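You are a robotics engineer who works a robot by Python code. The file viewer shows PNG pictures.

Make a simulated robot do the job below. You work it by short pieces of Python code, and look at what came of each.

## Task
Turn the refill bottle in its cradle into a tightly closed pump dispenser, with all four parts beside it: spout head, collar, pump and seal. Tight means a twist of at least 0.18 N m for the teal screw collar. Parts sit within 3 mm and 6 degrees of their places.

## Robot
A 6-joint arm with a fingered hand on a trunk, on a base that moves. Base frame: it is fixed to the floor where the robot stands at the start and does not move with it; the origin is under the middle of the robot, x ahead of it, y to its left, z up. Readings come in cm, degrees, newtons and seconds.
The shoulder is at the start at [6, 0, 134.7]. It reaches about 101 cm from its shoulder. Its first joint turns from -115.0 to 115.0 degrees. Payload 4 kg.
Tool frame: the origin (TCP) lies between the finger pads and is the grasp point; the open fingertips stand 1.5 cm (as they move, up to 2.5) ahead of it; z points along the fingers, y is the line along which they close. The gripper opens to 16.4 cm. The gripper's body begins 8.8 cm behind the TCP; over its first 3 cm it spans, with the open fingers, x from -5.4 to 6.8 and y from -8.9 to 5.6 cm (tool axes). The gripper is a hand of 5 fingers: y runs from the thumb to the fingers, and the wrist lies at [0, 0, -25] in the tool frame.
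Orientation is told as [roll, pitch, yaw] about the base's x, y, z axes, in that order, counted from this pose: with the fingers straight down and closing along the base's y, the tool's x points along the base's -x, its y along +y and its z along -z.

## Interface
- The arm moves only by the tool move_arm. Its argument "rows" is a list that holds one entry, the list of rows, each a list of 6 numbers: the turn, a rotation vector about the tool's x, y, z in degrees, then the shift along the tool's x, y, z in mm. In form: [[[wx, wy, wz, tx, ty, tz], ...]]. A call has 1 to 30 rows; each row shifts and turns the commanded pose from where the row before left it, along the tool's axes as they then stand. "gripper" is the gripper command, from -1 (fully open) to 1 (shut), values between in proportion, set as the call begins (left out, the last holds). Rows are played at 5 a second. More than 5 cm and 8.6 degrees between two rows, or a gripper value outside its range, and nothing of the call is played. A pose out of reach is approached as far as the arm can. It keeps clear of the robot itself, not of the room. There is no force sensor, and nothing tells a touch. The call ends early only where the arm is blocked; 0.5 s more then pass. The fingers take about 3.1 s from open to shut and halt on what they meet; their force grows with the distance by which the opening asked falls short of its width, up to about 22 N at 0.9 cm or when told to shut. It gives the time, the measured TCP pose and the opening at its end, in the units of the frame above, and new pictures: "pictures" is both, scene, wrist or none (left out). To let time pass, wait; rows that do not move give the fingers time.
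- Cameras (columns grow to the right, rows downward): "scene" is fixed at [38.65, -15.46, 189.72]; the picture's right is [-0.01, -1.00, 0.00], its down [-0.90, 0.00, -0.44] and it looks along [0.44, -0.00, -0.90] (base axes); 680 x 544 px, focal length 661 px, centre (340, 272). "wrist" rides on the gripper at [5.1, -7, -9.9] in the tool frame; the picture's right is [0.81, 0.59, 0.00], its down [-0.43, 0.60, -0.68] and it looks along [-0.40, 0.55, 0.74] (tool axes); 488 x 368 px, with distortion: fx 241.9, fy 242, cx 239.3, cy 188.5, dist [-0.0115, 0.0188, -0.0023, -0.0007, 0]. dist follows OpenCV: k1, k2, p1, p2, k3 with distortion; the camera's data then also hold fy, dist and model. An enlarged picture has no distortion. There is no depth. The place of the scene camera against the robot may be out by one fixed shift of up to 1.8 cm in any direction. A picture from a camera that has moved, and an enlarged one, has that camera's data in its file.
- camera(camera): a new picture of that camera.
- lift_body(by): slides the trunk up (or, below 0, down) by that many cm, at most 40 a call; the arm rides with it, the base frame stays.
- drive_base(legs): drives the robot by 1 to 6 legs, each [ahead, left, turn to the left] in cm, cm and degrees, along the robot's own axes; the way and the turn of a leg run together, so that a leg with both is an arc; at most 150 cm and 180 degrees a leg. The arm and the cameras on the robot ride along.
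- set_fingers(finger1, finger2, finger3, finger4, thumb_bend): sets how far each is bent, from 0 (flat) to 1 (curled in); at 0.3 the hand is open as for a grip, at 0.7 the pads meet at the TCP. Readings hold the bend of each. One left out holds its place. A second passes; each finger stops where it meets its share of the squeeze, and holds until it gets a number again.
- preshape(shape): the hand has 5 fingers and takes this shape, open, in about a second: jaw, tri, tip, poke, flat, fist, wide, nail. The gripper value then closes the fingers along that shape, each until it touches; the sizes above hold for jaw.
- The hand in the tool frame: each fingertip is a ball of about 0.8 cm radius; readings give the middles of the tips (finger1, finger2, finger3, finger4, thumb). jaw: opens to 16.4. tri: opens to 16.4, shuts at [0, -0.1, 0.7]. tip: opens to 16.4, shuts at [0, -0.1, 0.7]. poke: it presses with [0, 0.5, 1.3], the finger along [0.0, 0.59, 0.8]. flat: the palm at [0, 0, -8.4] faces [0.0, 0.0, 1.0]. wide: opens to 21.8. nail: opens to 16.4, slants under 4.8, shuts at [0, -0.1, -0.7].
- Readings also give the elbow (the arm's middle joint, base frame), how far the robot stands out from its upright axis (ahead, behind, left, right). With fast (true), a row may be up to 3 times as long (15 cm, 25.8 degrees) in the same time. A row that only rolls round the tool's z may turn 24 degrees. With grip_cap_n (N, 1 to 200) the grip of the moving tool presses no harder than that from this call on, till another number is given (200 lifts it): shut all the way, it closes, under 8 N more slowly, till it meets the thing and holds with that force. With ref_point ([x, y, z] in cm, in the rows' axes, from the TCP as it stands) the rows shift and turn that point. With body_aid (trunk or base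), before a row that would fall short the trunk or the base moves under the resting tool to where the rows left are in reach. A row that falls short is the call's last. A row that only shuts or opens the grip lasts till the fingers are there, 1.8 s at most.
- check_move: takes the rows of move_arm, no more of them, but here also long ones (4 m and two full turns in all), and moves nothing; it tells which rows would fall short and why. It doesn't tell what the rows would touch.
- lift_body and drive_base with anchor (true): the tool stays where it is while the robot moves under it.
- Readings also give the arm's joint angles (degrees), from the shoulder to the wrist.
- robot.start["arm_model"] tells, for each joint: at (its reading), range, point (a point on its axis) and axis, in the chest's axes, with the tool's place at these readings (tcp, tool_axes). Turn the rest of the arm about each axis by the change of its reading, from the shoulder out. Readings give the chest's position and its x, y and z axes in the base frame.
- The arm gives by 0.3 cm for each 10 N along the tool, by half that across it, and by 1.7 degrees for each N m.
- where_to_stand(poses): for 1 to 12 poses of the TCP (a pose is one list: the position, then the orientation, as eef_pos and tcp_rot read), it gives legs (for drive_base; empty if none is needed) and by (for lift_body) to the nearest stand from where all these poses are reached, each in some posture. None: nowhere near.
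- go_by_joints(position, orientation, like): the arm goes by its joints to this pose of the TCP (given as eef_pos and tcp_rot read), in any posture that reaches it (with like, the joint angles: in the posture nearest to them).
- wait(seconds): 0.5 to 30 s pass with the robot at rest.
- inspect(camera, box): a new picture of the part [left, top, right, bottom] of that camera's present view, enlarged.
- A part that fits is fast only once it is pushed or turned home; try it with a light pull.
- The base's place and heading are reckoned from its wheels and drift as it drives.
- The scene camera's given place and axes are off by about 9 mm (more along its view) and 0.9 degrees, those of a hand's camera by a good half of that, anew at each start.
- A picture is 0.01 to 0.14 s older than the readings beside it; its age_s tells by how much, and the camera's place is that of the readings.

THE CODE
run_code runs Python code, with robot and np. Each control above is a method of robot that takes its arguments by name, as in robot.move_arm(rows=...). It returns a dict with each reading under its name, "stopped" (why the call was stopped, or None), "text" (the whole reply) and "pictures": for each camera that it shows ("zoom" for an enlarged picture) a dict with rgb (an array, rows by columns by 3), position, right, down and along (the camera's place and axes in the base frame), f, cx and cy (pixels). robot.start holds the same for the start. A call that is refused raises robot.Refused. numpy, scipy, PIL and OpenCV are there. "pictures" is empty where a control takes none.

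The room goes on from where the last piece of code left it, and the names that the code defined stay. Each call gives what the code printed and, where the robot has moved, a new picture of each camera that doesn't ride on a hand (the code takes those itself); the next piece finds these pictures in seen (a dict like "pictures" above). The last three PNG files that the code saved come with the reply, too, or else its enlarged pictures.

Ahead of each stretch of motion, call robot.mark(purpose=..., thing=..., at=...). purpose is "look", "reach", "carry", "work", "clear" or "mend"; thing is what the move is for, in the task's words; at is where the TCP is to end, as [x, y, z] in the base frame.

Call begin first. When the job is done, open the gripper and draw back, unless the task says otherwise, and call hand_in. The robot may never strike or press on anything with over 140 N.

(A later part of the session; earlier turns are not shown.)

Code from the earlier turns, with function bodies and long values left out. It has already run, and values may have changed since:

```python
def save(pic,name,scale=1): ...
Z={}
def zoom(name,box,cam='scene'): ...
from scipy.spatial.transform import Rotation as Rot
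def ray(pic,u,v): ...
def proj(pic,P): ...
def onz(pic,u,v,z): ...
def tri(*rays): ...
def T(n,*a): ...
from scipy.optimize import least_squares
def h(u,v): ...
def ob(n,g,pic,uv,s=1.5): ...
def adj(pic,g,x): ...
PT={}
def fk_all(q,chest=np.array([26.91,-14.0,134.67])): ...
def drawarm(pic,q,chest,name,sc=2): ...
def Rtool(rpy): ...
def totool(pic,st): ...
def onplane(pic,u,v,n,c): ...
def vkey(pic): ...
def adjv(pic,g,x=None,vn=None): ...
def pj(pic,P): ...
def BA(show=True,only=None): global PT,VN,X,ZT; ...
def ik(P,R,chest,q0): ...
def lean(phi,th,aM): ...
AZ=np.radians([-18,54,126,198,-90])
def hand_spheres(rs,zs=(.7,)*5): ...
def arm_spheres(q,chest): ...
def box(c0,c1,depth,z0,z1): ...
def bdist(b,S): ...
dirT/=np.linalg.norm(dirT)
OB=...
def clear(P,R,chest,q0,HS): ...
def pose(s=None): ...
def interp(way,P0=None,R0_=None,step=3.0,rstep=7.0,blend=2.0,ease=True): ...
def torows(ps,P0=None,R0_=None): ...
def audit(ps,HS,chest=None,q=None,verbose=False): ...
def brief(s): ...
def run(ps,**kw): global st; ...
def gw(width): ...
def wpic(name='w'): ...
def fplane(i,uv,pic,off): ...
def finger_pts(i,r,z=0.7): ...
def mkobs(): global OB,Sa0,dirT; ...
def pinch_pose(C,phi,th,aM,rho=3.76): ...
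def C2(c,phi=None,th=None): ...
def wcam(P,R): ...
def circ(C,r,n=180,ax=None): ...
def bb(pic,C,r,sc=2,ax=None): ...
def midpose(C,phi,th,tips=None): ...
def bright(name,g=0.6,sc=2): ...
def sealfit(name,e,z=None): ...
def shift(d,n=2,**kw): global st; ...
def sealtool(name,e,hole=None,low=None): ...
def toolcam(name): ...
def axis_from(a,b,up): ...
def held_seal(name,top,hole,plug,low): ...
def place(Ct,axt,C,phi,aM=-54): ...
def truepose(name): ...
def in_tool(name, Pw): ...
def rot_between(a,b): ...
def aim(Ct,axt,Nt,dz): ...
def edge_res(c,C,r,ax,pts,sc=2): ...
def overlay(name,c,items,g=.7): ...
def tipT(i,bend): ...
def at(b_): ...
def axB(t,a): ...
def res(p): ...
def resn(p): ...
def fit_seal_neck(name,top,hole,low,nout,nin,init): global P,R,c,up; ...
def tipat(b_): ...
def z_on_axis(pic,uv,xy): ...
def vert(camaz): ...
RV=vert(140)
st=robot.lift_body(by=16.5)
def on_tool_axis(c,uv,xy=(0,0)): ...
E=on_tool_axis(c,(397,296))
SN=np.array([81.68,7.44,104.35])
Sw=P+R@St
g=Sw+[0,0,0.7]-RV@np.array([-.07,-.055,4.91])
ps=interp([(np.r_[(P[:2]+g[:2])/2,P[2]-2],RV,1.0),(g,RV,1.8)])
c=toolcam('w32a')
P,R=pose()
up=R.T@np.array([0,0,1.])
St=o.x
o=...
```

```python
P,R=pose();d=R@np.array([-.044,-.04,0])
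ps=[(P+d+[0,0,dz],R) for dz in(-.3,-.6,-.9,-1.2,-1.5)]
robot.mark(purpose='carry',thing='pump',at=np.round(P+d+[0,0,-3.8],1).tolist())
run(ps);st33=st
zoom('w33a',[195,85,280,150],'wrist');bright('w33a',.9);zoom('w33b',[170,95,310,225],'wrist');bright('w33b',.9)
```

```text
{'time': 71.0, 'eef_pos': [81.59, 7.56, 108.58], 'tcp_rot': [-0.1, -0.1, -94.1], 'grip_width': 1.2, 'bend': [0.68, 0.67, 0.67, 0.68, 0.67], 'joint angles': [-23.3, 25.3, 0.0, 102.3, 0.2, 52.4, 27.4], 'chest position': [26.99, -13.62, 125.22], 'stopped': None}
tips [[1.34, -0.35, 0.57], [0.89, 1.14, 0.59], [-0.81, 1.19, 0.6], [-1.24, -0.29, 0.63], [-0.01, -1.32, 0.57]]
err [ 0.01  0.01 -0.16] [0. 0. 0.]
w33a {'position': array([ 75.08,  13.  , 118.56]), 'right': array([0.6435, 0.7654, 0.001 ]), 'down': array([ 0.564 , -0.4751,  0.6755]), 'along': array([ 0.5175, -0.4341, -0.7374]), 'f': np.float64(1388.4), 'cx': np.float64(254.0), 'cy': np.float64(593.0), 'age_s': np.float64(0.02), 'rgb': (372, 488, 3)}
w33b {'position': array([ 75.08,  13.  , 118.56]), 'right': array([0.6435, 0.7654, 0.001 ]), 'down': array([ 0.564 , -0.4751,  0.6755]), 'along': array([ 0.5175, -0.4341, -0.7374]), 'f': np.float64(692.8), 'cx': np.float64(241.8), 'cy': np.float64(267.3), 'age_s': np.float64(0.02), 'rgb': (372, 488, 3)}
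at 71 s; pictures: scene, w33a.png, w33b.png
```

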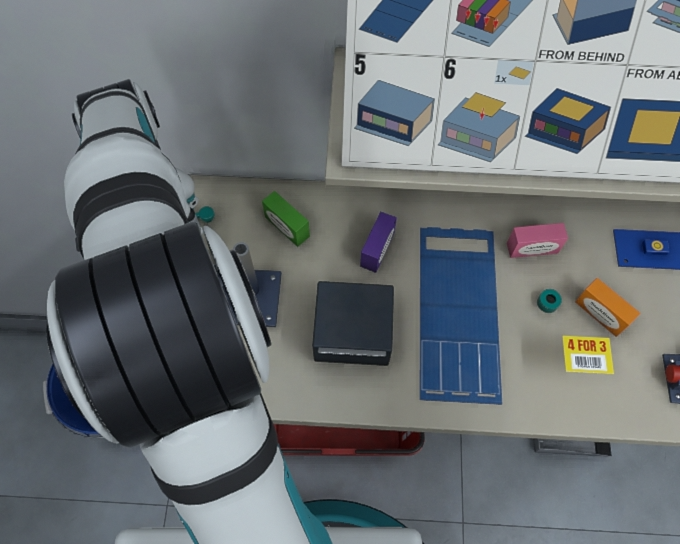

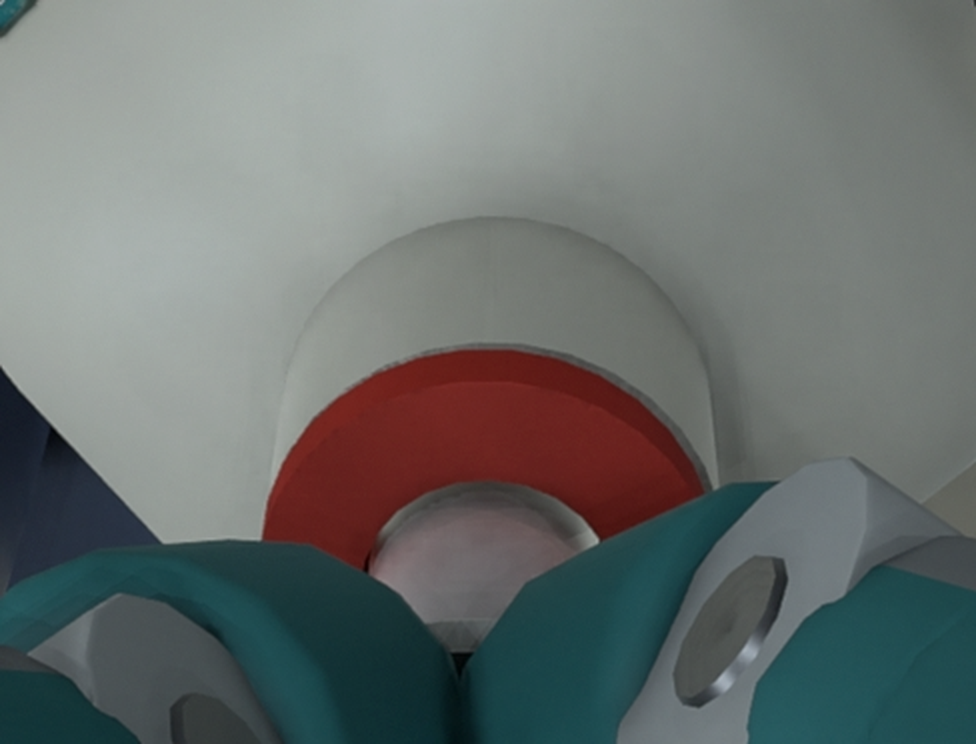

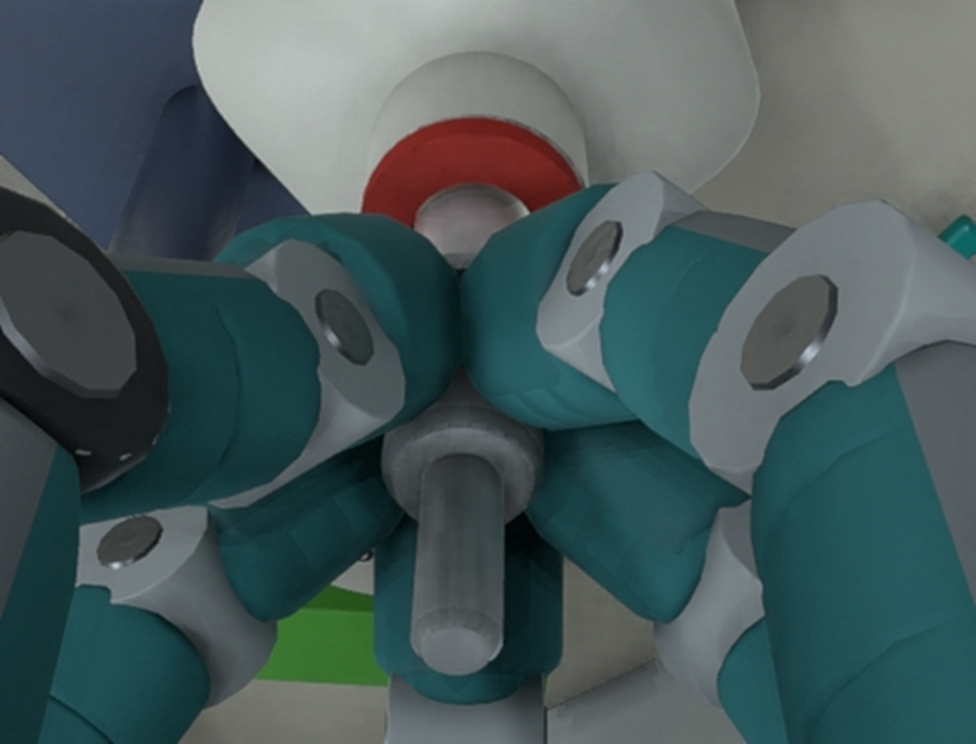

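```python
c=toolcam('w33a');P,R=pose();up=R.T@np.array([0,0,1.])
o=least_squares(lambda z:np.r_[bb(c,[0.02,-0.04,z[0]],1.373,ax=up)[2]-381,bb(c,[0.02,-0.04,z[0]],.751,ax=up)[2]-481],[4.2]);print(o.x,o.fun)
dn=o.x[0]-2.0+0.3
ps=[(P+[0,0,-dn*t],R) for t in(.15,.4,.65,.82,.93,1,1)]
robot.mark(purpose='carry',thing='pump',at=np.round(ps[-1][0],1).tolist())
run(ps);st34=st
zoom('w34b',[170,95,310,225],'wrist');bright('w34b',.9)
```

```text
[4.25049002] [-0.02434531  0.02368586]
{'time': 72.9, 'eef_pos': [81.52, 7.58, 106.28], 'tcp_rot': [0.0, 0.0, -94.1], 'grip_width': 1.27, 'bend': [0.68, 0.67, 0.67, 0.68, 0.67], 'joint angles': [-23.3, 27.6, 0.0, 102.9, 0.2, 49.4, 27.4], 'chest position': [26.97, -13.63, 125.23], 'stopped': None}
tips [[1.34, -0.35, 0.57], [0.89, 1.14, 0.59], [-0.81, 1.19, 0.6], [-1.24, -0.29, 0.63], [-0.01, -1.32, 0.57]]
err [-0.07  0.02  0.25] [ 0.09 -0.11  0.  ]
w34b {'position': array([ 75.05,  13.05, 116.25]), 'right': array([0.645 , 0.7642, 0.0009]), 'down': array([ 0.5629, -0.4758,  0.6758]), 'along': array([ 0.5169, -0.4354, -0.737 ]), 'f': np.float64(692.8), 'cx': np.float64(241.8), 'cy': np.float64(267.3), 'age_s': np.float64(0.021), 'rgb': (372, 488, 3)}
at 73 s; pictures: scene, w34b.png
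```

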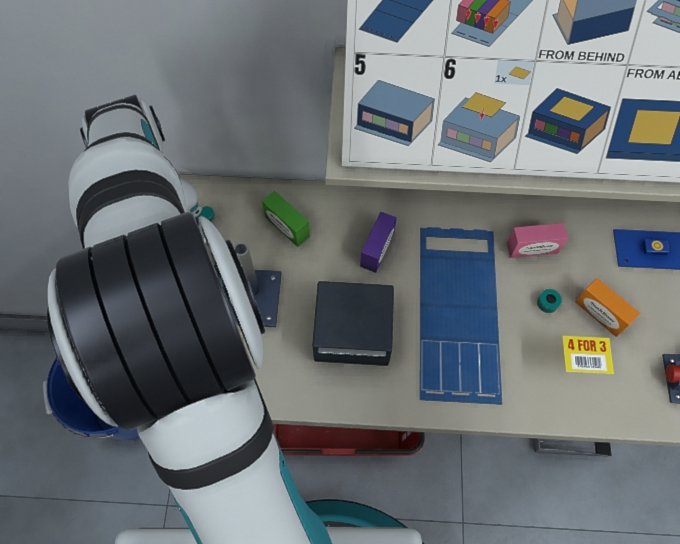

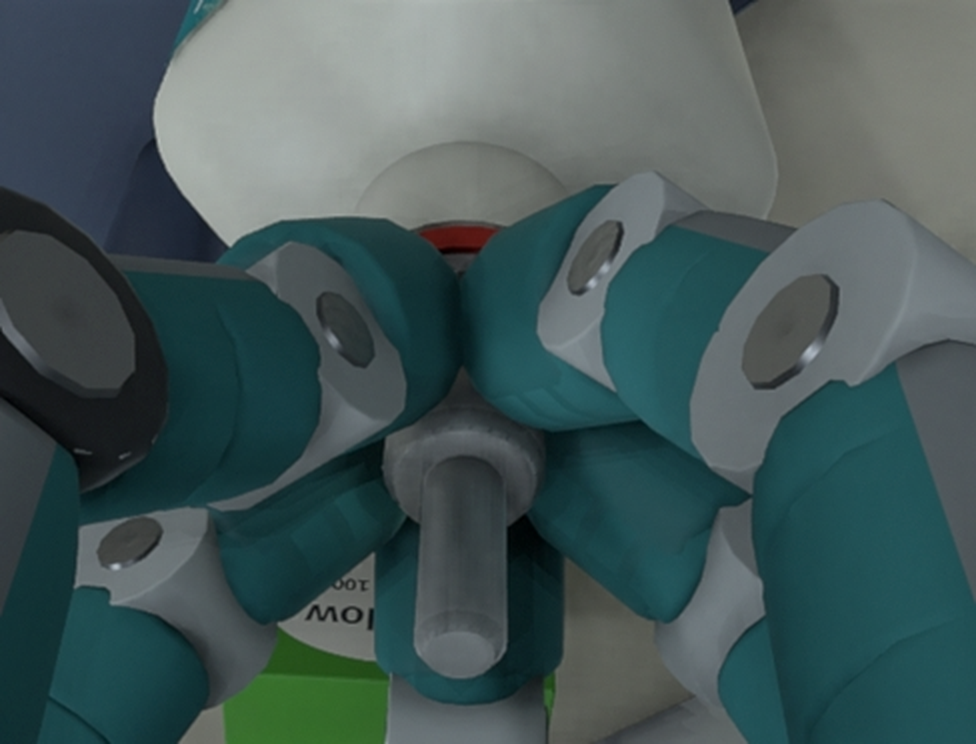

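```python
P,R=pose()
ps=[(P+[0,0,dz],R) for dz in(0.1,0.25,0.4,1.2,2.6,4.2,5.4)]
robot.mark(purpose='clear',thing='pump',at=np.round(ps[-1][0],1).tolist())
run(ps,gripper=gw(5.0));st35=st
zoom('w35a',[185,80,295,170],'wrist');bright('w35a',.9)
def arm_spheres(q,chest):
    p,Rt,pts,axs=fk_all(q,chest);e,wr=pts[3],pts[5];u=(e-wr)/np.linalg.norm(e-wr);a=axs[5];b=np.cross(a,u);b/=np.linalg.norm(b);u2=np.cross(b,a)
    S=[np.r_[wr+a*s+3.1*(np.cos(t)*b+np.sin(t)*u2),1.0] for s in(-3.6,-2,0,2,3.6) for t in np.radians(np.arange(0,360,10))]
    S+=[np.r_[wr+u*s,np.interp(s,[0,10,15,25,40],[4.1,4.2,5,5,6.5])] for s in np.arange(1,41,1.)]
    return np.array(S)
Sc=adjv(Z['col'],'s')
zt=PT['pinkFL'][2]
oA=onz(Sc,560,207,zt);oB=onz(Sc,628,138,zt);oAb=onz(Sc,495,285,88.0);oC=onz(adjv(Z['z2'],'s'),480,384,zt);oD=onz(adjv(Z['z2'],'s'),645,541,zt);print(oA,oB,oAb,oC,oD)
ZT=88.05;blk=OB['black'];mkobs();OB['black']=blk
OB['orange']=box(oA,oA+(oD-oC)/np.linalg.norm(oD-oC)*8.5,2.9,ZT,zt);print(OB['orange']['c'])
OB['shelf']=box(PT['shelfT'],PT['shelfT']+dirT*80,25,119.2,135)
Cc=PT['collar'].copy();print('corner az',np.degrees(np.arctan2(*(oA-Cc)[1::-1])),np.linalg.norm((oA-Cc)[:2]))
def res(p): return np.r_[bb(Sc,p[:3],p[3],1)[1:]-[414,205,325],bb(Sc,p[:3],p[4],1)-[317,381,236,293],bb(Sc,p[:3]-[0,0,p[5]],p[3],1)[[0,3]]-[264,352],(p[:3]-Cc)/.1]
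o=least_squares(res,np.r_[Cc,1.8,.87,1.9]);print(np.round(o.x,3),np.round(o.fun,1));COL=o.x
```

```text
{'time': 74.8, 'eef_pos': [81.53, 7.49, 111.43], 'tcp_rot': [-0.1, 0.0, -94.1], 'grip_width': 5.05, 'bend': [0.58, 0.58, 0.58, 0.58, 0.57], 'joint angles': [-23.3, 23.0, 0.0, 101.0, 0.2, 55.8, 27.4], 'chest position': [26.98, -13.63, 125.22], 'stopped': None}
tips [[3.08, -1.01, 0.71], [1.99, 2.74, 0.6], [-1.97, 2.62, 0.6], [-3.13, -0.99, 0.64], [0.01, -3.31, 0.58]]
err [ 0.01 -0.09 -0.25] [0.01 0.1  0.  ]
w35a {'position': array([ 75.2 ,  13.05, 121.44]), 'right': array([ 0.6424,  0.7664, -0.0004]), 'down': array([ 0.564 , -0.4724,  0.6772]), 'along': array([ 0.5189, -0.4352, -0.7358]), 'f': np.float64(1002.6), 'cx': np.float64(240.9), 'cy': np.float64(448.8), 'age_s': np.float64(0.022), 'rgb': (372, 488, 3)}
[ 80.65929136 -55.14377395  93.45081947] [ 82.67810924 -57.27055575  93.45081947] [ 80.73925573 -55.21073224  88.        ] [ 80.72326312 -55.15036732  93.45081947] [ 73.92281416 -60.63310534  93.45081947]
wall [104.33847935 -13.01432144  88.05      ] [102.98328465 -43.5806816   88.05      ] wall x at seal [np.float64(102.6502863514848), np.float64(102.84991653561877)]
[ 78.26077122 -58.94010128  90.75040973]
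corner az -88.01728095952386 4.575292636450742
[ 80.492 -50.571  89.954   1.763   0.852   1.953] [ 0.4  0.2 -0.3  0.2 -0.5 -0.3  0.5 -0.2 -0.1 -0.1  0.  -0. ]
at 75 s; pictures: scene, w35a.png
```

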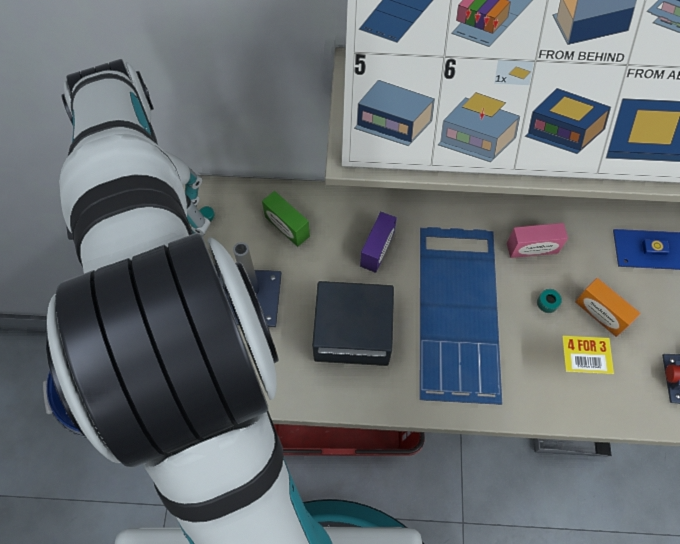

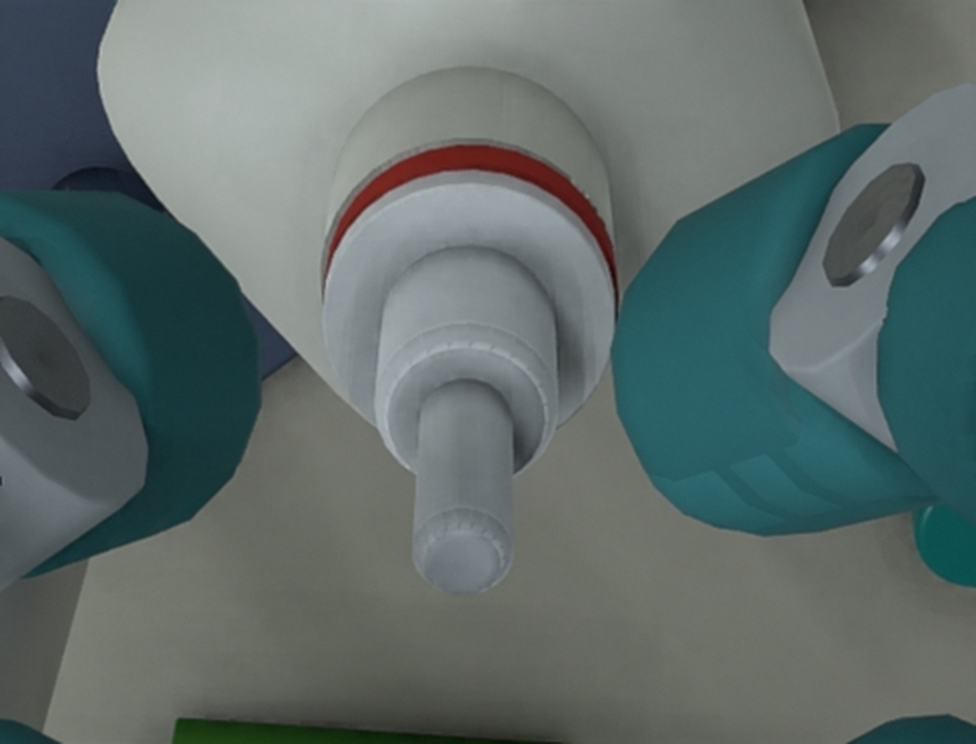

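```python
def tilt(camaz,phi,th):
    ax=np.array([-np.sin(np.radians(phi)),np.cos(np.radians(phi)),0]);return Rot.from_rotvec(ax*np.radians(th)).as_matrix()@vert(camaz)
def ringpose(C,camaz,phi,th):
    R=tilt(camaz,phi,th);return np.array(C)-R@np.array([0,0,.7]),R
ch=np.array(st['chest position']);HSc=hand_spheres([3.3]*5)
for th in(0,4,6,8,10):
  for phi in(160,180):
    hh=.9+2.6*np.sin(np.radians(th))
    q,e,c_=clear(*ringpose(np.r_[Cc[:2],ZT+max(hh,1.0)],128,phi,th),ch,[38,30,0,90,0,50,-18],HSc);print(th,phi,np.round(q),{k:v for k,v in c_.items() if v<4})
for th in(12,15,18):
    q,e,c_=clear(*ringpose(np.r_[Cc[:2],ZT+3.7],128,170,th),ch,[38,30,0,90,0,50,-18],HSc);print('above',th,np.round(q),{k:v for k,v in c_.items() if v<4})
```

```text
0 160 [ 38.  54.   0.  85.  -0.  41. -22.] {'shelf': -0.69, 'pink': 2.29, 'table': 0.16, 'orange': 0.96, 'card': 1.97}
0 180 [ 38.  54.   0.  85.  -0.  41. -22.] {'shelf': -0.69, 'pink': 2.29, 'table': 0.16, 'orange': 0.96, 'card': 1.97}
4 160 [ 38.  52.   0.  89.   2.  35. -24.] {'shelf': 0.26, 'pink': 2.62, 'table': 0.01, 'orange': 1.23, 'card': 1.72}
4 180 [ 39.  52.   0.  88.   4.  36. -26.] {'shelf': 0.18, 'pink': 2.66, 'table': 0.02, 'orange': 1.15, 'card': 1.67}
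6 160 [ 39.  51.   0.  91.   4.  32. -26.] {'shelf': 0.37, 'pink': 2.81, 'table': -0.01, 'orange': 1.36, 'card': 1.61}
6 180 [ 39.  52.   0.  90.   7.  34. -29.] {'shelf': 0.28, 'pink': 2.89, 'table': 0.0, 'orange': 1.25, 'card': 1.54}
8 160 [ 39.  50.   0.  93.   5.  29. -27.] {'shelf': 0.7, 'pink': 3.02, 'table': -0.04, 'orange': 1.49, 'card': 1.5}
8 180 [ 40.  51.   0.  92.  10.  32. -32.] {'shelf': 0.63, 'pink': 3.13, 'table': -0.02, 'orange': 1.33, 'card': 1.41}
10 160 [ 39.  49.   0.  95.   7.  26. -29.] {'shelf': 1.19, 'pink': 3.23, 'table': -0.06, 'orange': 1.44, 'card': 1.41}
10 180 [ 41.  50.   0.  93.  13.  30. -36.] {'shelf': 1.16, 'pink': 3.38, 'table': -0.04, 'orange': 1.26, 'card': 1.29}
above 12 [ 40.  46.   0.  97.  13.  27. -36.] {'shelf': 0.69, 'pink': 3.89, 'table': 2.18, 'orange': 1.58, 'card': 1.24}
above 15 [ 41.  45.   0.  99.  19.  24. -42.] {'shelf': 2.03, 'table': 2.01, 'orange': 1.55, 'card': 1.07}
above 18 [ 42.  45.   0. 101.  27.  21. -50.] {'shelf': 3.49, 'table': 1.85, 'orange': 1.52, 'card': 0.91}
at 75 s; pictures: none, as the robot has not moved
```

```python
OB['pump']=box([81.2,7.9],[81.2,7.1],.85,ZT,108.5);OB['holder']=box([81.3,-.6],[81.3,-2.6],2,ZT,103.4)
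way=[([77,-3,112],tilt(138,165,5)),([74,-22,108],tilt(134,165,12)),([76,-42,99],tilt(130,165,17)),ringpose(np.r_[Cc[:2]+[-.3,.3],ZT+4.3],128,162,16)]
ps=interp(way,step=4,blend=2.5);audit(ps,HSc,verbose=True)
```

```text
[ 80.8   5.8 111.5] [-22.  21.   0. 105.  -1.  54.  27.] 0.0 {'pump': 1.96}
[ 79.3   2.3 111.7] [-20.  16.   0. 111.  -2.  51.  26.] 0.0 {'pump': 3.08}
[ 77.9  -1.2 111.8] [-17.  12.   0. 117.  -3.  48.  24.] 0.0 {}
[ 76.9  -4.7 111.5] [-13.   9.   0. 121.  -4.  45.  22.] 0.0 {}
[ 76.2  -8.3 110.9] [ -9.   7.   0. 125.  -4.  42.  19.] 0.0 {'shelf': 3.83}
[ 75.6 -12.  110.1] [ -4.   6.   0. 128.  -4.  38.  15.] 0.0 {'shelf': 3.69}
[ 75.  -15.6 109.3] [  1.   5.   0. 130.  -4.  35.  10.] 0.0 {'shelf': 3.99}
[ 74.5 -19.2 108.5] [  7.   5.   0. 132.  -3.  32.   5.] 0.0 {}
[ 74.3 -22.8 107.4] [ 12.   6.   0. 133.  -1.  29.  -1.] 0.0 {}
[ 74.4 -26.3 106.1] [ 17.   9.   0. 132.   1.  26.  -7.] 0.0 {}
[ 74.8 -29.7 104.5] [ 22.  13.   0. 130.   4.  23. -14.] 0.0 {}
[ 75.1 -33.1 103. ] [ 26.  17.   0. 128.   8.  21. -21.] 0.0 {}
[ 75.5 -36.5 101.5] [ 30.  21.   0. 126.  13.  19. -29.] 0.0 {}
[ 75.9 -39.9  99.9] [ 34.  25.   0. 122.  17.  18. -36.] 0.0 {}
[ 76.8 -43.   98.1] [ 37.  30.   0. 118.  20.  18. -41.] 0.0 {'card': 3.5}
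[ 77.9 -46.   96.1] [ 38.  35.   0. 112.  19.  19. -41.] 0.0 {'card': 2.4}
[ 79.3 -48.8  94.1] [ 40.  41.   0. 105.  18.  20. -40.] 0.0 {'shelf': 3.04, 'table': 3.57, 'orange': 2.9, 'card': 1.86}
[ 80.  -50.2  93. ] [ 40.  44.   0. 102.  17.  21. -40.] 0.0 {'shelf': 2.41, 'table': 2.55, 'orange': 1.7, 'card': 1.06}
18 rows; clear {'shelf': 2.41, 'pink': 4.42, 'table': 2.55, 'black': 7.57, 'orange': 1.7, 'card': 1.06, 'pump': 1.96, 'holder': 6.93} qmin [-22.   5.   0. 102.  -4.  18. -41.] qmax [ 40.  44.   0. 133.  20.  54.  27.] qend [ 40.  44.   0. 102.  17.  21. -40.]
at 75 s; pictures: none, as the robot has not moved
```

```python
robot.mark(purpose='reach',thing='collar',at=np.round(ps[-1][0],1).tolist())
run(ps);st36=st
wpic('w36');zoom('w36a',[170,90,310,200],'wrist');bright('w36a',.8)
```

```text
{'time': 78.9, 'eef_pos': [80.26, -50.19, 92.86], 'tcp_rot': [16.1, -0.2, -105.7], 'grip_width': 5.05, 'bend': [0.58, 0.58, 0.58, 0.58, 0.57], 'joint angles': [40.2, 43.4, 0.0, 102.0, 18.4, 20.7, -40.8], 'chest position': [26.94, -13.9, 125.09], 'stopped': None}
tips [[3.08, -1.01, 0.71], [1.99, 2.74, 0.6], [-1.97, 2.62, 0.6], [-3.13, -0.99, 0.64], [0.01, -3.31, 0.58]]
err [ 0.24  0.02 -0.16] [ 0.31 -0.2   0.38]
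w36a {'position': array([ 72.71, -42.66, 100.51]), 'right': array([0.7632, 0.6262, 0.1591]), 'down': array([ 0.2533, -0.5166,  0.8179]), 'along': array([ 0.5944, -0.5839, -0.5529]), 'f': np.float64(820.0), 'cx': np.float64(241.4), 'cy': np.float64(333.2), 'age_s': np.float64(0.024), 'rgb': (372, 488, 3)}
at 79 s; pictures: scene, w36.png, w36a.png
```

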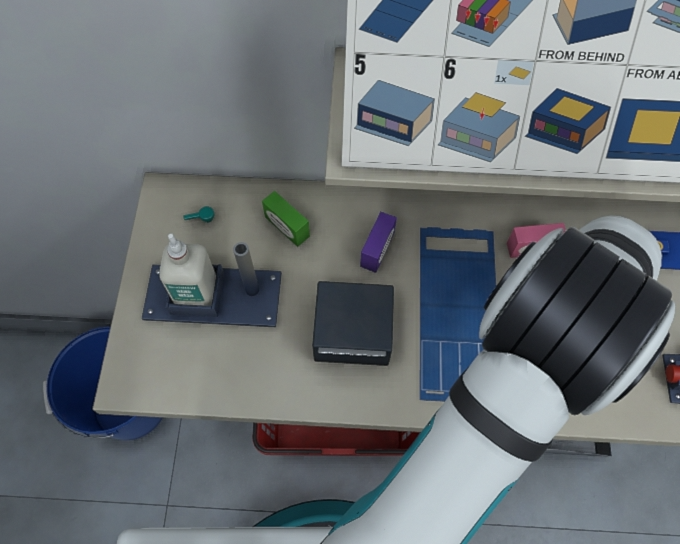

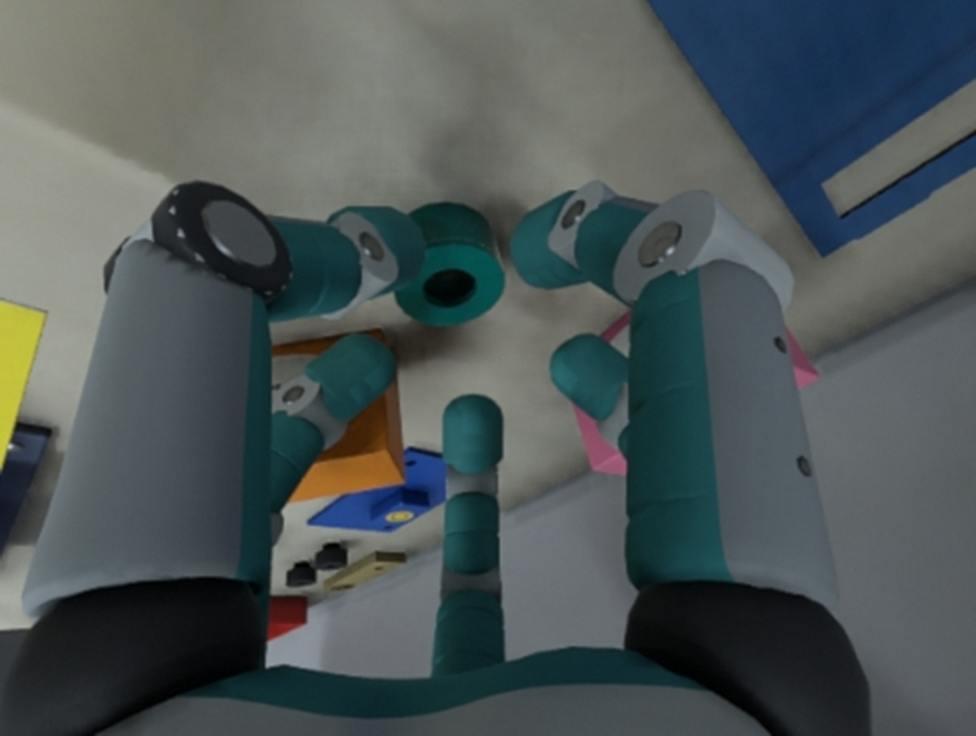

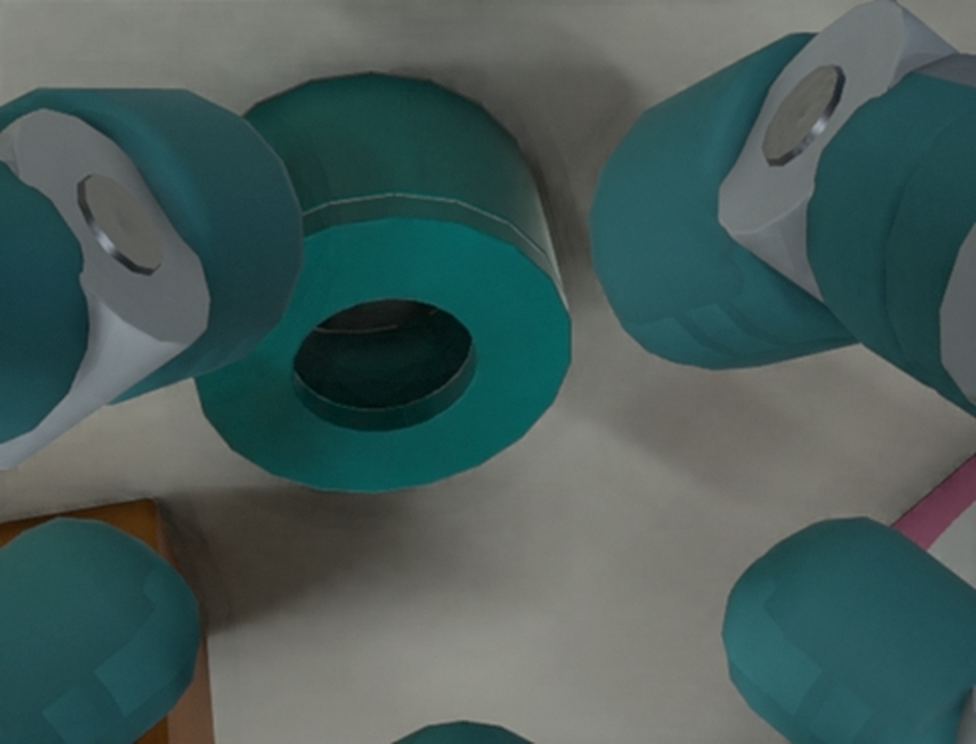

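```python
zoom('s36',[130,205,243,295])
ob('collar','w',Z['w36a'],h(384,367),1.0);ob('cardFL','w',Z['w36'],h(47,311),.7);ob('winFR','w',Z['w36'],h(840,218),.7);ob('cartFR','w',Z['w36'],h(823,257),.7)
BA(only=['collar','cardFL','shelfB','winFR'])
c=toolcam('w36a');P,R=pose();up=R.T@np.array([0,0,1.])
Ct0=in_tool('w36a',PT['collar'])
def res(p): return np.r_[bb(c,p[:3],p[3],ax=up)-[194,572,216,492],bb(c,p[:3],p[4],ax=up)-[292,476,298,431],bb(c,p[:3]-p[5]*up,p[3],ax=up)[2]-72,(p[:3]-Ct0)/.1,(p[3]-1.763)/.01]
o=least_squares(res,np.r_[Ct0,1.76,.85,1.95]);print(np.round(o.x,3),np.round(o.fun,1));Ct=o.x[:3];COL=o.x
print('collar top world',P+R@Ct,P+R@Ct0,truepose('w36a')[0]+truepose('w36a')[1]@Ct)
```

```text
s36 {'position': array([ 38.65, -15.46, 189.72]), 'right': array([-0.005, -1.   ,  0.   ]), 'down': array([-0.8999,  0.0045, -0.436 ]), 'along': array([ 0.436 , -0.0022, -0.8999]), 'f': np.float64(3977.4), 'cx': np.float64(1263.7), 'cy': np.float64(404.4), 'age_s': np.float64(0.039), 'rgb': (544, 680, 3)}
X [-0.99 -0.32 -0.68 -0.23  0.04 -0.45  0.34  0.14 -0.3  -0.44 -0.61  0.    0.09 -0.39  0.22] 
sd [0.21 0.27 0.18 0.11 0.14 0.1  0.07 0.09 0.08 0.1  0.11 0.09 0.14 0.23 0.15] table 88.14 0.1 cost 26.5
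collar [ 80.44 -50.54  90.04] [0.07 0.07 0.12] [[0.3, 0.0], [-0.1, 0.4], [-0.5, 0.1], [0.0, -0.2]]
shelfB [ 83.06 -14.27 119.58] [0.1  0.1  0.13] [[-0.1, 0.3], [-1.0, 0.7]]
winFR [ 92.34 -41.68  88.15] [0.06 0.06 0.1 ] [[-0.1, -0.5], [-0.3, -0.7], [-1.0, -0.2], [-0.1, -0.5], [0.0, 0.6], [0.1, -0.3]]
cardFL [ 72.01 -49.53  95.53] [0.06 0.06 0.1 ] [[-0.2, -0.0], [0.3, -0.3], [0.1, -0.1], [0.1, 0.2]]
[-0.347 -0.74   2.812  1.764  0.86   1.962] [-1.2  0.   1.2 -0.5  0.5  0.7 -0.3 -0.5  0.   0.1  0.1 -0.1  0.1]
collar top world [ 80.22938096 -50.55210717  89.95446552] [ 80.22432891 -50.5609783   89.94282995] [ 80.39728865 -50.53803624  90.05619156]
at 79 s; pictures: s36.png
```

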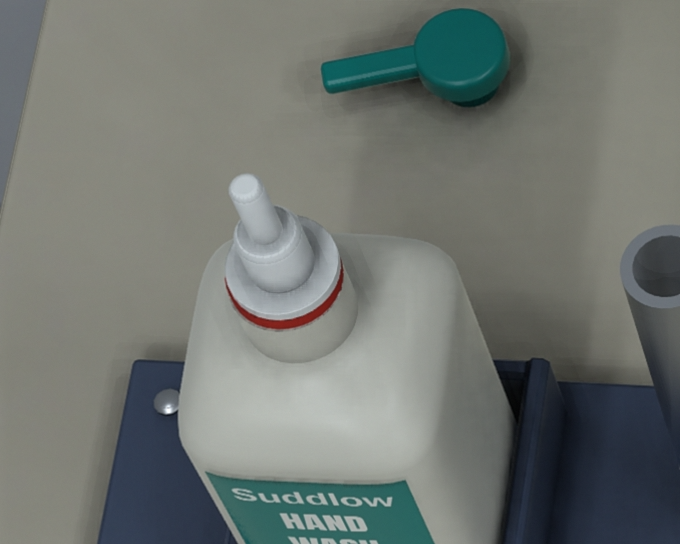

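```python
P,R=pose();Cw=P+R@Ct;zb=Cw[2]-1.96
way=[ringpose(np.r_[Cw[:2],zb+2.8],128,162,13.5),ringpose(np.r_[Cw[:2],zb+1.43],128,162,8.5)]
ps=interp(way,step=.8,rstep=2);audit(ps,HSc,verbose=True)
robot.mark(purpose='reach',thing='collar',at=np.round(ps[-1][0],1).tolist())
run(ps);st37=st
zoom('w37a',[170,100,310,210],'wrist');bright('w37a',.8)
```

```text
[ 80.2 -50.3  92.5] [ 40.  44.   0. 101.  17.  21. -39.] 0.0 {'shelf': 2.17, 'table': 2.08, 'orange': 1.73, 'card': 1.15}
[ 80.1 -50.4  91.9] [ 40.  45.   0. 100.  14.  22. -37.] 0.0 {'shelf': 1.93, 'table': 1.5, 'orange': 1.46, 'card': 1.08}
[ 80.1 -50.5  91.3] [ 40.  47.   0.  99.  12.  23. -34.] 0.0 {'shelf': 1.64, 'pink': 3.98, 'table': 1.01, 'orange': 1.32, 'card': 1.06}
[ 80.1 -50.5  90.8] [ 39.  48.   0.  97.   9.  25. -32.] 0.0 {'shelf': 1.26, 'pink': 3.8, 'table': 0.61, 'orange': 1.28, 'card': 1.11}
[ 80.1 -50.5  90.3] [ 39.  49.   0.  95.   7.  27. -29.] 0.0 {'shelf': 0.98, 'pink': 3.52, 'table': 0.23, 'orange': 1.28, 'card': 1.18}
[ 80.1 -50.5  90.1] [ 39.  49.   0.  94.   6.  28. -28.] 0.0 {'shelf': 0.9, 'pink': 3.37, 'table': 0.05, 'orange': 1.28, 'card': 1.22}
6 rows; clear {'shelf': 0.9, 'pink': 3.37, 'table': 0.05, 'orange': 1.28, 'card': 1.06} qmin [ 39.  44.   0.  94.   6.  21. -39.] qmax [ 40.  49.   0. 101.  17.  28. -28.] qend [ 39.  49.   0.  94.   6.  28. -28.]
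{'time': 81.3, 'eef_pos': [80.33, -50.28, 89.97], 'tcp_rot': [8.2, -0.3, -106.0], 'grip_width': 5.05, 'bend': [0.58, 0.58, 0.58, 0.58, 0.57], 'joint angles': [39.0, 49.3, 0.0, 94.5, 6.2, 28.5, -28.1], 'chest position': [26.96, -13.92, 125.09], 'stopped': None}
tips [[3.08, -1.01, 0.71], [1.99, 2.74, 0.6], [-1.97, 2.62, 0.6], [-3.13, -0.99, 0.64], [0.01, -3.31, 0.58]]
err [ 0.2   0.24 -0.15] [0.08 0.28 0.02]
w37a {'position': array([ 73.82, -43.17,  98.75]), 'right': array([0.7822, 0.6179, 0.08  ]), 'down': array([ 0.3543, -0.5467,  0.7587]), 'along': array([ 0.5125, -0.5651, -0.6466]), 'f': np.float64(819.4), 'cx': np.float64(241.4), 'cy': np.float64(299.3), 'age_s': np.float64(0.025), 'rgb': (372, 488, 3)}
at 81 s; pictures: scene, w37a.png
```

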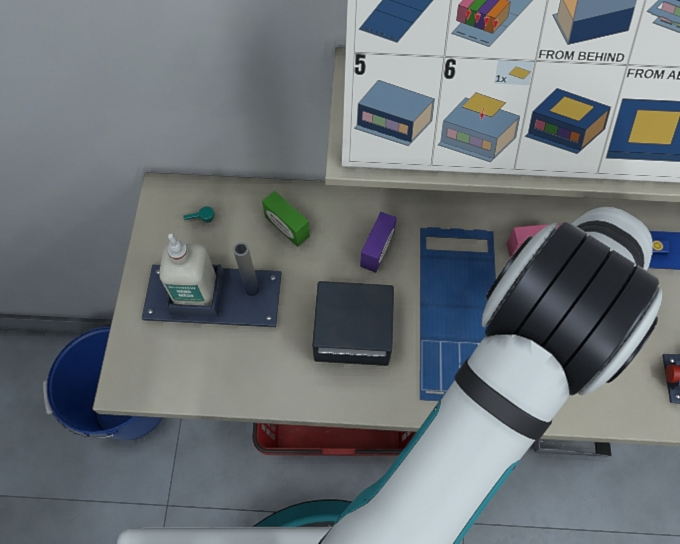

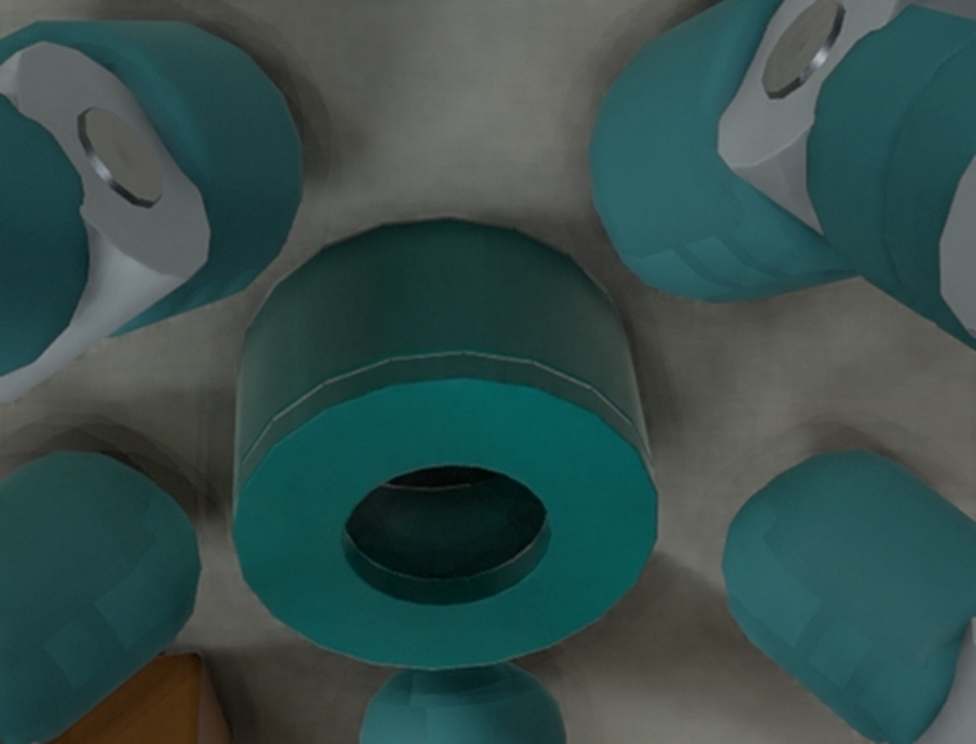

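```python
def fit_collar(name,top,hole,bot=None,ax0=None,free=False,C0=(0,0,.3)):
    c=toolcam(name);up=pose()[1].T@np.array([0,0,1.]) if ax0 is None else ax0
    def res(p):
        ax=axis_from(p[3],p[4],up);r_=[bb(c,p[:3],1.764,ax=ax)-top,bb(c,p[:3],.86,ax=ax)-hole]
        if bot is not None: r_.append([bb(c,p[:3]-1.962*ax,1.764,ax=ax)[2]-bot])
        r_.append(p[3:]/(50 if free else .01));return np.concatenate(r_)
    o=least_squares(res,np.r_[C0,0,0]);ax=axis_from(*o.x[3:],up);print('collar in tool',np.round(o.x,2),'axis',np.round(np.degrees(ax),1),np.round(o.fun,1));return o.x[:3],ax
Ct,axc=fit_collar('w37a',[233,658,378,668],[341,551,464,605],217)
print('tips below the top',[round(float((Ct-np.array([2.56*np.cos(a),2.56*np.sin(a),.68]))@axc),2) for a in AZ])
st=robot.move_arm(rows=[[[0,0,0,0,0,0]]*3],gripper=gw(2.6),grip_cap_n=10);brief(st);st38=st
zoom('w38a',[170,100,310,210],'wrist');bright('w38a',.8)
```

```text
collar in tool [-0.16  0.06  0.06  0.    0.  ] axis [ -0.3   8.2 -56.7] [-1.3  0.6  0.2  0.3  1.7 -0.9 -0.1 -0.7  0.3  0.   0. ]
tips below the top [0.75, 0.34, 0.32, 0.73, 0.99]
{'time': 82.6, 'eef_pos': [80.34, -50.29, 89.97], 'tcp_rot': [8.2, -0.3, -106.0], 'grip_width': 3.37, 'bend': [0.63, 0.63, 0.63, 0.63, 0.62], 'joint angles': [39.0, 49.3, 0.0, 94.5, 6.2, 28.5, -28.1], 'chest position': [26.96, -13.92, 125.09], 'stopped': None}
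tips [[2.12, -0.72, 0.56], [1.48, 1.79, 0.63], [-1.36, 1.95, 0.6], [-2.18, -0.8, 0.62], [-0.01, -2.34, 0.61]]
w38a {'position': array([ 73.83, -43.19,  98.75]), 'right': array([0.7822, 0.6179, 0.08  ]), 'down': array([ 0.3543, -0.5467,  0.7587]), 'along': array([ 0.5125, -0.5651, -0.6466]), 'f': np.float64(819.4), 'cx': np.float64(241.4), 'cy': np.float64(299.3), 'age_s': np.float64(0.043), 'rgb': (372, 488, 3)}
at 83 s; pictures: scene, w38a.png
```

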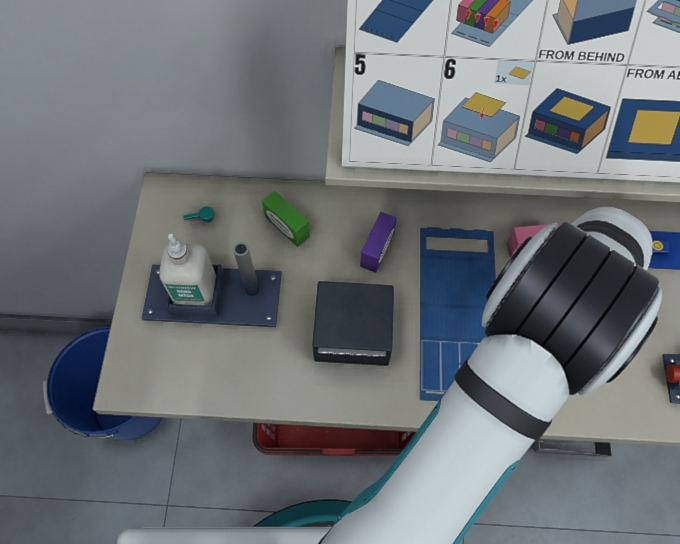

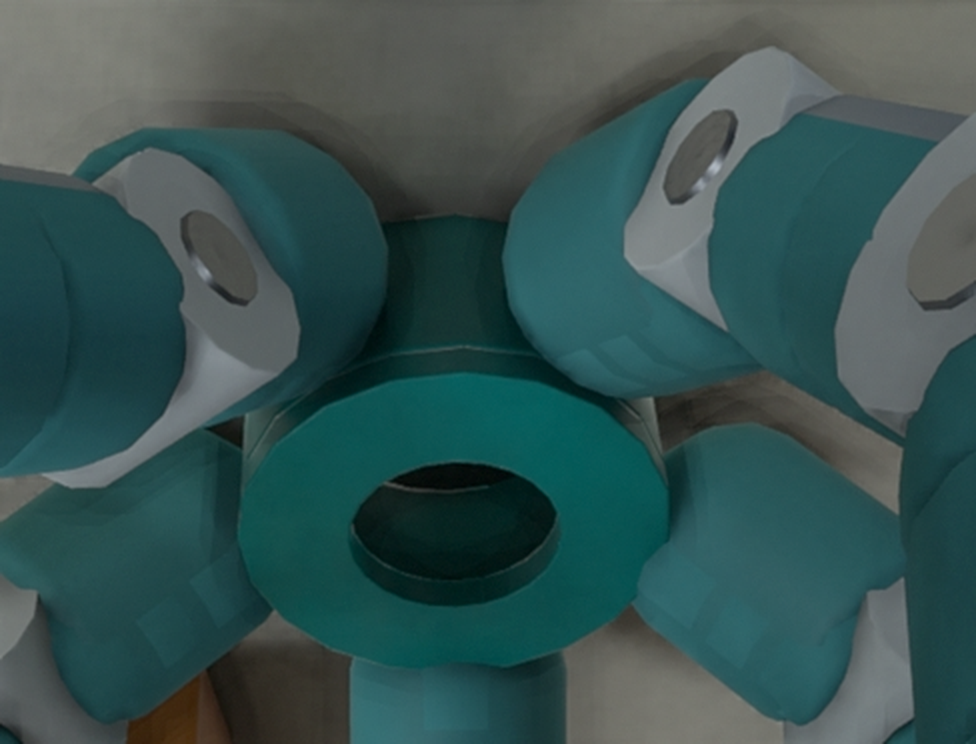

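```python
Ct,axc=fit_collar('w38a',[240,669,372,668],[349,560,462,605],215,free=True)
HSg=np.concatenate([hand_spheres([2.4]*5),[[1.0*np.cos(a),1.0*np.sin(a),1.3,.8] for a in np.radians(np.arange(0,360,45))]])
def level(camaz,ax): 
    R=vert(camaz);return rot_between(R@ax,np.array([0,0,1.]))@R
STEM=np.array([81.55,7.5,108.42])
P,R=pose()
RB=level(325,axc);gB=STEM+[0,0,1.96+1.2]-RB@Ct
way=[(P+[0,0,.9],tilt(128,162,11),.7),(P+[-.3,.4,3.0],tilt(128,162,16),1.2),([76.5,-43,99],tilt(145,165,17),3),([73.5,-26,108],tilt(200,165,12),3),([75,-6,112.5],tilt(262,165,6),3),([78.5,4,113],tilt(300,0,4),3),(gB,RB,2)]
ps=interp(way,rstep=8.2,blend=2);audit(ps,HSg,verbose=True)
print(np.abs(np.array(torows(ps))).max(0),np.linalg.norm(np.array(torows(ps))[:,:3],axis=1).max())
```

```text
collar in tool [-0.07  0.05  0.01 -4.6   1.25] axis [ -3.5   4.7 -57. ] [-0.4  0.4  1.2  1.3  1.2 -1.1 -1.2 -1.  -0.3 -0.1  0. ]
[ 80.3 -50.3  90.3] [ 39.  49.   0.  95.   7.  27. -29.] 0.0 {'shelf': 0.86, 'pink': 3.58, 'table': 0.02, 'orange': 1.58, 'card': 1.78}
[ 80.3 -50.2  91.2] [ 39.  47.   0.  98.  10.  25. -32.] 0.0 {'shelf': 1.08, 'table': 0.86, 'orange': 1.63, 'card': 1.63}
[ 80.1 -49.9  92.3] [ 39.  44.   0. 101.  14.  22. -36.] 0.0 {'shelf': 1.85, 'table': 1.93, 'orange': 1.84, 'card': 1.52}
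[ 79.5 -48.9  93.7] [ 39.  41.   0. 105.  18.  20. -41.] 0.0 {'shelf': 2.86, 'table': 3.35, 'orange': 3.07, 'card': 1.75}
[ 78.6 -47.1  95.5] [ 39.  37.   0. 110.  19.  19. -46.] 0.0 {'shelf': 3.92, 'card': 2.9}
[ 77.5 -45.   97.3] [ 38.  32.   0. 114.  19.  19. -51.] 0.0 {'card': 3.67}
[ 76.6 -42.8  98.9] [ 36.  28.   0. 118.  19.  19. -55.] 0.0 {}
[ 76.  -40.4 100.4] [ 34.  24.   0. 121.  17.  20. -59.] 0.0 {}
[ 75.6 -37.9 101.7] [ 32.  21.   0. 124.  14.  21. -62.] 0.0 {}
[ 75.2 -35.4 103. ] [ 29.  18.   0. 126.  11.  22. -64.] 0.0 {}
[ 74.7 -32.9 104.3] [ 26.  14.   0. 128.   8.  24. -67.] 0.0 {}
[ 74.3 -30.4 105.6] [ 23.  11.   0. 130.   5.  26. -69.] 0.0 {}
[ 73.9 -28.  106.9] [ 20.   8.   0. 132.   3.  28. -72.] 0.0 {}
[ 73.7 -25.4 108. ] [ 16.   6.   0. 132.   1.  30. -74.] 0.0 {}
[ 73.7 -22.9 108.7] [ 12.   4.   0. 132.  -0.  32. -78.] 0.0 {}
[ 73.9 -20.3 109.3] [  8.   4.   0. 132.  -1.  34. -82.] 0.0 {}
[ 74.1 -17.7 109.9] [  5.   3.   0. 132.  -2.  36. -85.] 0.0 {}
[ 74.3 -15.1 110.5] [  1.   3.   0. 131.  -2.  38. -89.] 0.0 {}
[ 74.5 -12.5 111. ] [ -3.   3.   0. 129.  -3.  40. -93.] 0.0 {'shelf': 3.77}
[ 74.7  -9.9 111.6] [ -7.   4.   0. 128.  -3.  42. -97.] 0.0 {}
[ 74.9  -7.3 112.2] [ -10.    4.    0.  126.   -4.   44. -101.] 0.0 {}
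[ 75.4  -5.  112.5] [ -13.    6.    0.  123.   -3.   47. -107.] 0.0 {}
[ 76.1  -2.9 112.7] [ -15.    9.    0.  119.   -1.   49. -114.] 0.0 {}
[ 76.8  -0.9 112.8] [ -17.   11.    0.  115.   -0.   52. -121.] 0.0 {}
[ 77.5   1.2 112.9] [ -18.   14.    0.  111.    1.   55. -127.] 0.0 {}
[ 78.3   3.1 112.9] [ -20.   18.    0.  107.    1.   58. -134.] 0.0 {'pump': 3.6}
[ 79.1   4.6 112.7] [ -21.   20.    0.  104.    2.   60. -142.] 0.0 {'pump': 2.67}
[ 80.1   5.8 112.3] [ -21.   22.    0.  102.    4.   60. -150.] 0.0 {'pump': 1.74}
[ 81.1   6.9 111.8] [ -21.   24.    0.   99.    5.   60. -158.] 0.0 {'pump': 1.14}
[ 81.6   7.4 111.6] [ -21.   25.    0.   98.    6.   60. -163.] 0.0 {'pump': 0.92}
30 rows; clear {'shelf': 0.86, 'pink': 3.58, 'table': 0.02, 'orange': 1.58, 'card': 1.52, 'pump': 0.92, 'holder': 7.96} qmin [ -21.    3.    0.   95.   -4.   19. -163.] qmax [ 39.  49.   0. 132.  19.  60. -29.] qend [ -21.   25.    0.   98.    6.   60. -163.]
[ 2.736  1.161  8.041 23.631 25.926 21.955] 8.077736935553174
at 83 s; pictures: none, as the robot has not moved
```

```python
robot.mark(purpose='carry',thing='collar',at=np.round(ps[-1][0],1).tolist())
run(ps);st39=st
wpic('w39');zoom('w39a',[170,100,310,210],'wrist');bright('w39a',.8);zoom('w39b',[190,60,290,136],'wrist');bright('w39b',.9)
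```

```text
{'time': 89.7, 'eef_pos': [81.69, 7.39, 111.75], 'tcp_rot': [4.4, -3.4, 90.6], 'grip_width': 3.38, 'bend': [0.63, 0.63, 0.63, 0.63, 0.62], 'joint angles': [-20.9, 24.6, 0.0, 98.5, 5.7, 59.8, -162.6], 'chest position': [26.89, -13.71, 125.24], 'stopped': None}
tips [[2.25, -0.76, 0.6], [1.48, 1.79, 0.63], [-1.3, 1.72, 0.67], [-2.11, -0.82, 0.66], [-0.01, -2.34, 0.61]]
err [ 0.08 -0.04  0.17] [-0.14 -0.32 -0.27]
w39a {'position': array([ 89.54,   1.91, 120.8 ]), 'right': array([-0.5785, -0.8157, -0.0055]), 'down': array([-0.5447,  0.3814,  0.7469]), 'along': array([-0.6071,  0.435 , -0.665 ]), 'f': np.float64(819.4), 'cx': np.float64(241.4), 'cy': np.float64(299.3), 'age_s': np.float64(0.046), 'rgb': (372, 488, 3)}
w39b {'position': array([ 89.54,   1.91, 120.8 ]), 'right': array([-0.5785, -0.8157, -0.0055]), 'down': array([-0.5447,  0.3814,  0.7469]), 'along': array([-0.6071,  0.435 , -0.665 ]), 'f': np.float64(1180.2), 'cx': np.float64(240.3), 'cy': np.float64(626.7), 'age_s': np.float64(0.046), 'rgb': (372, 488, 3)}
at 90 s; pictures: scene, w39.png, w39a.png, w39b.png
```

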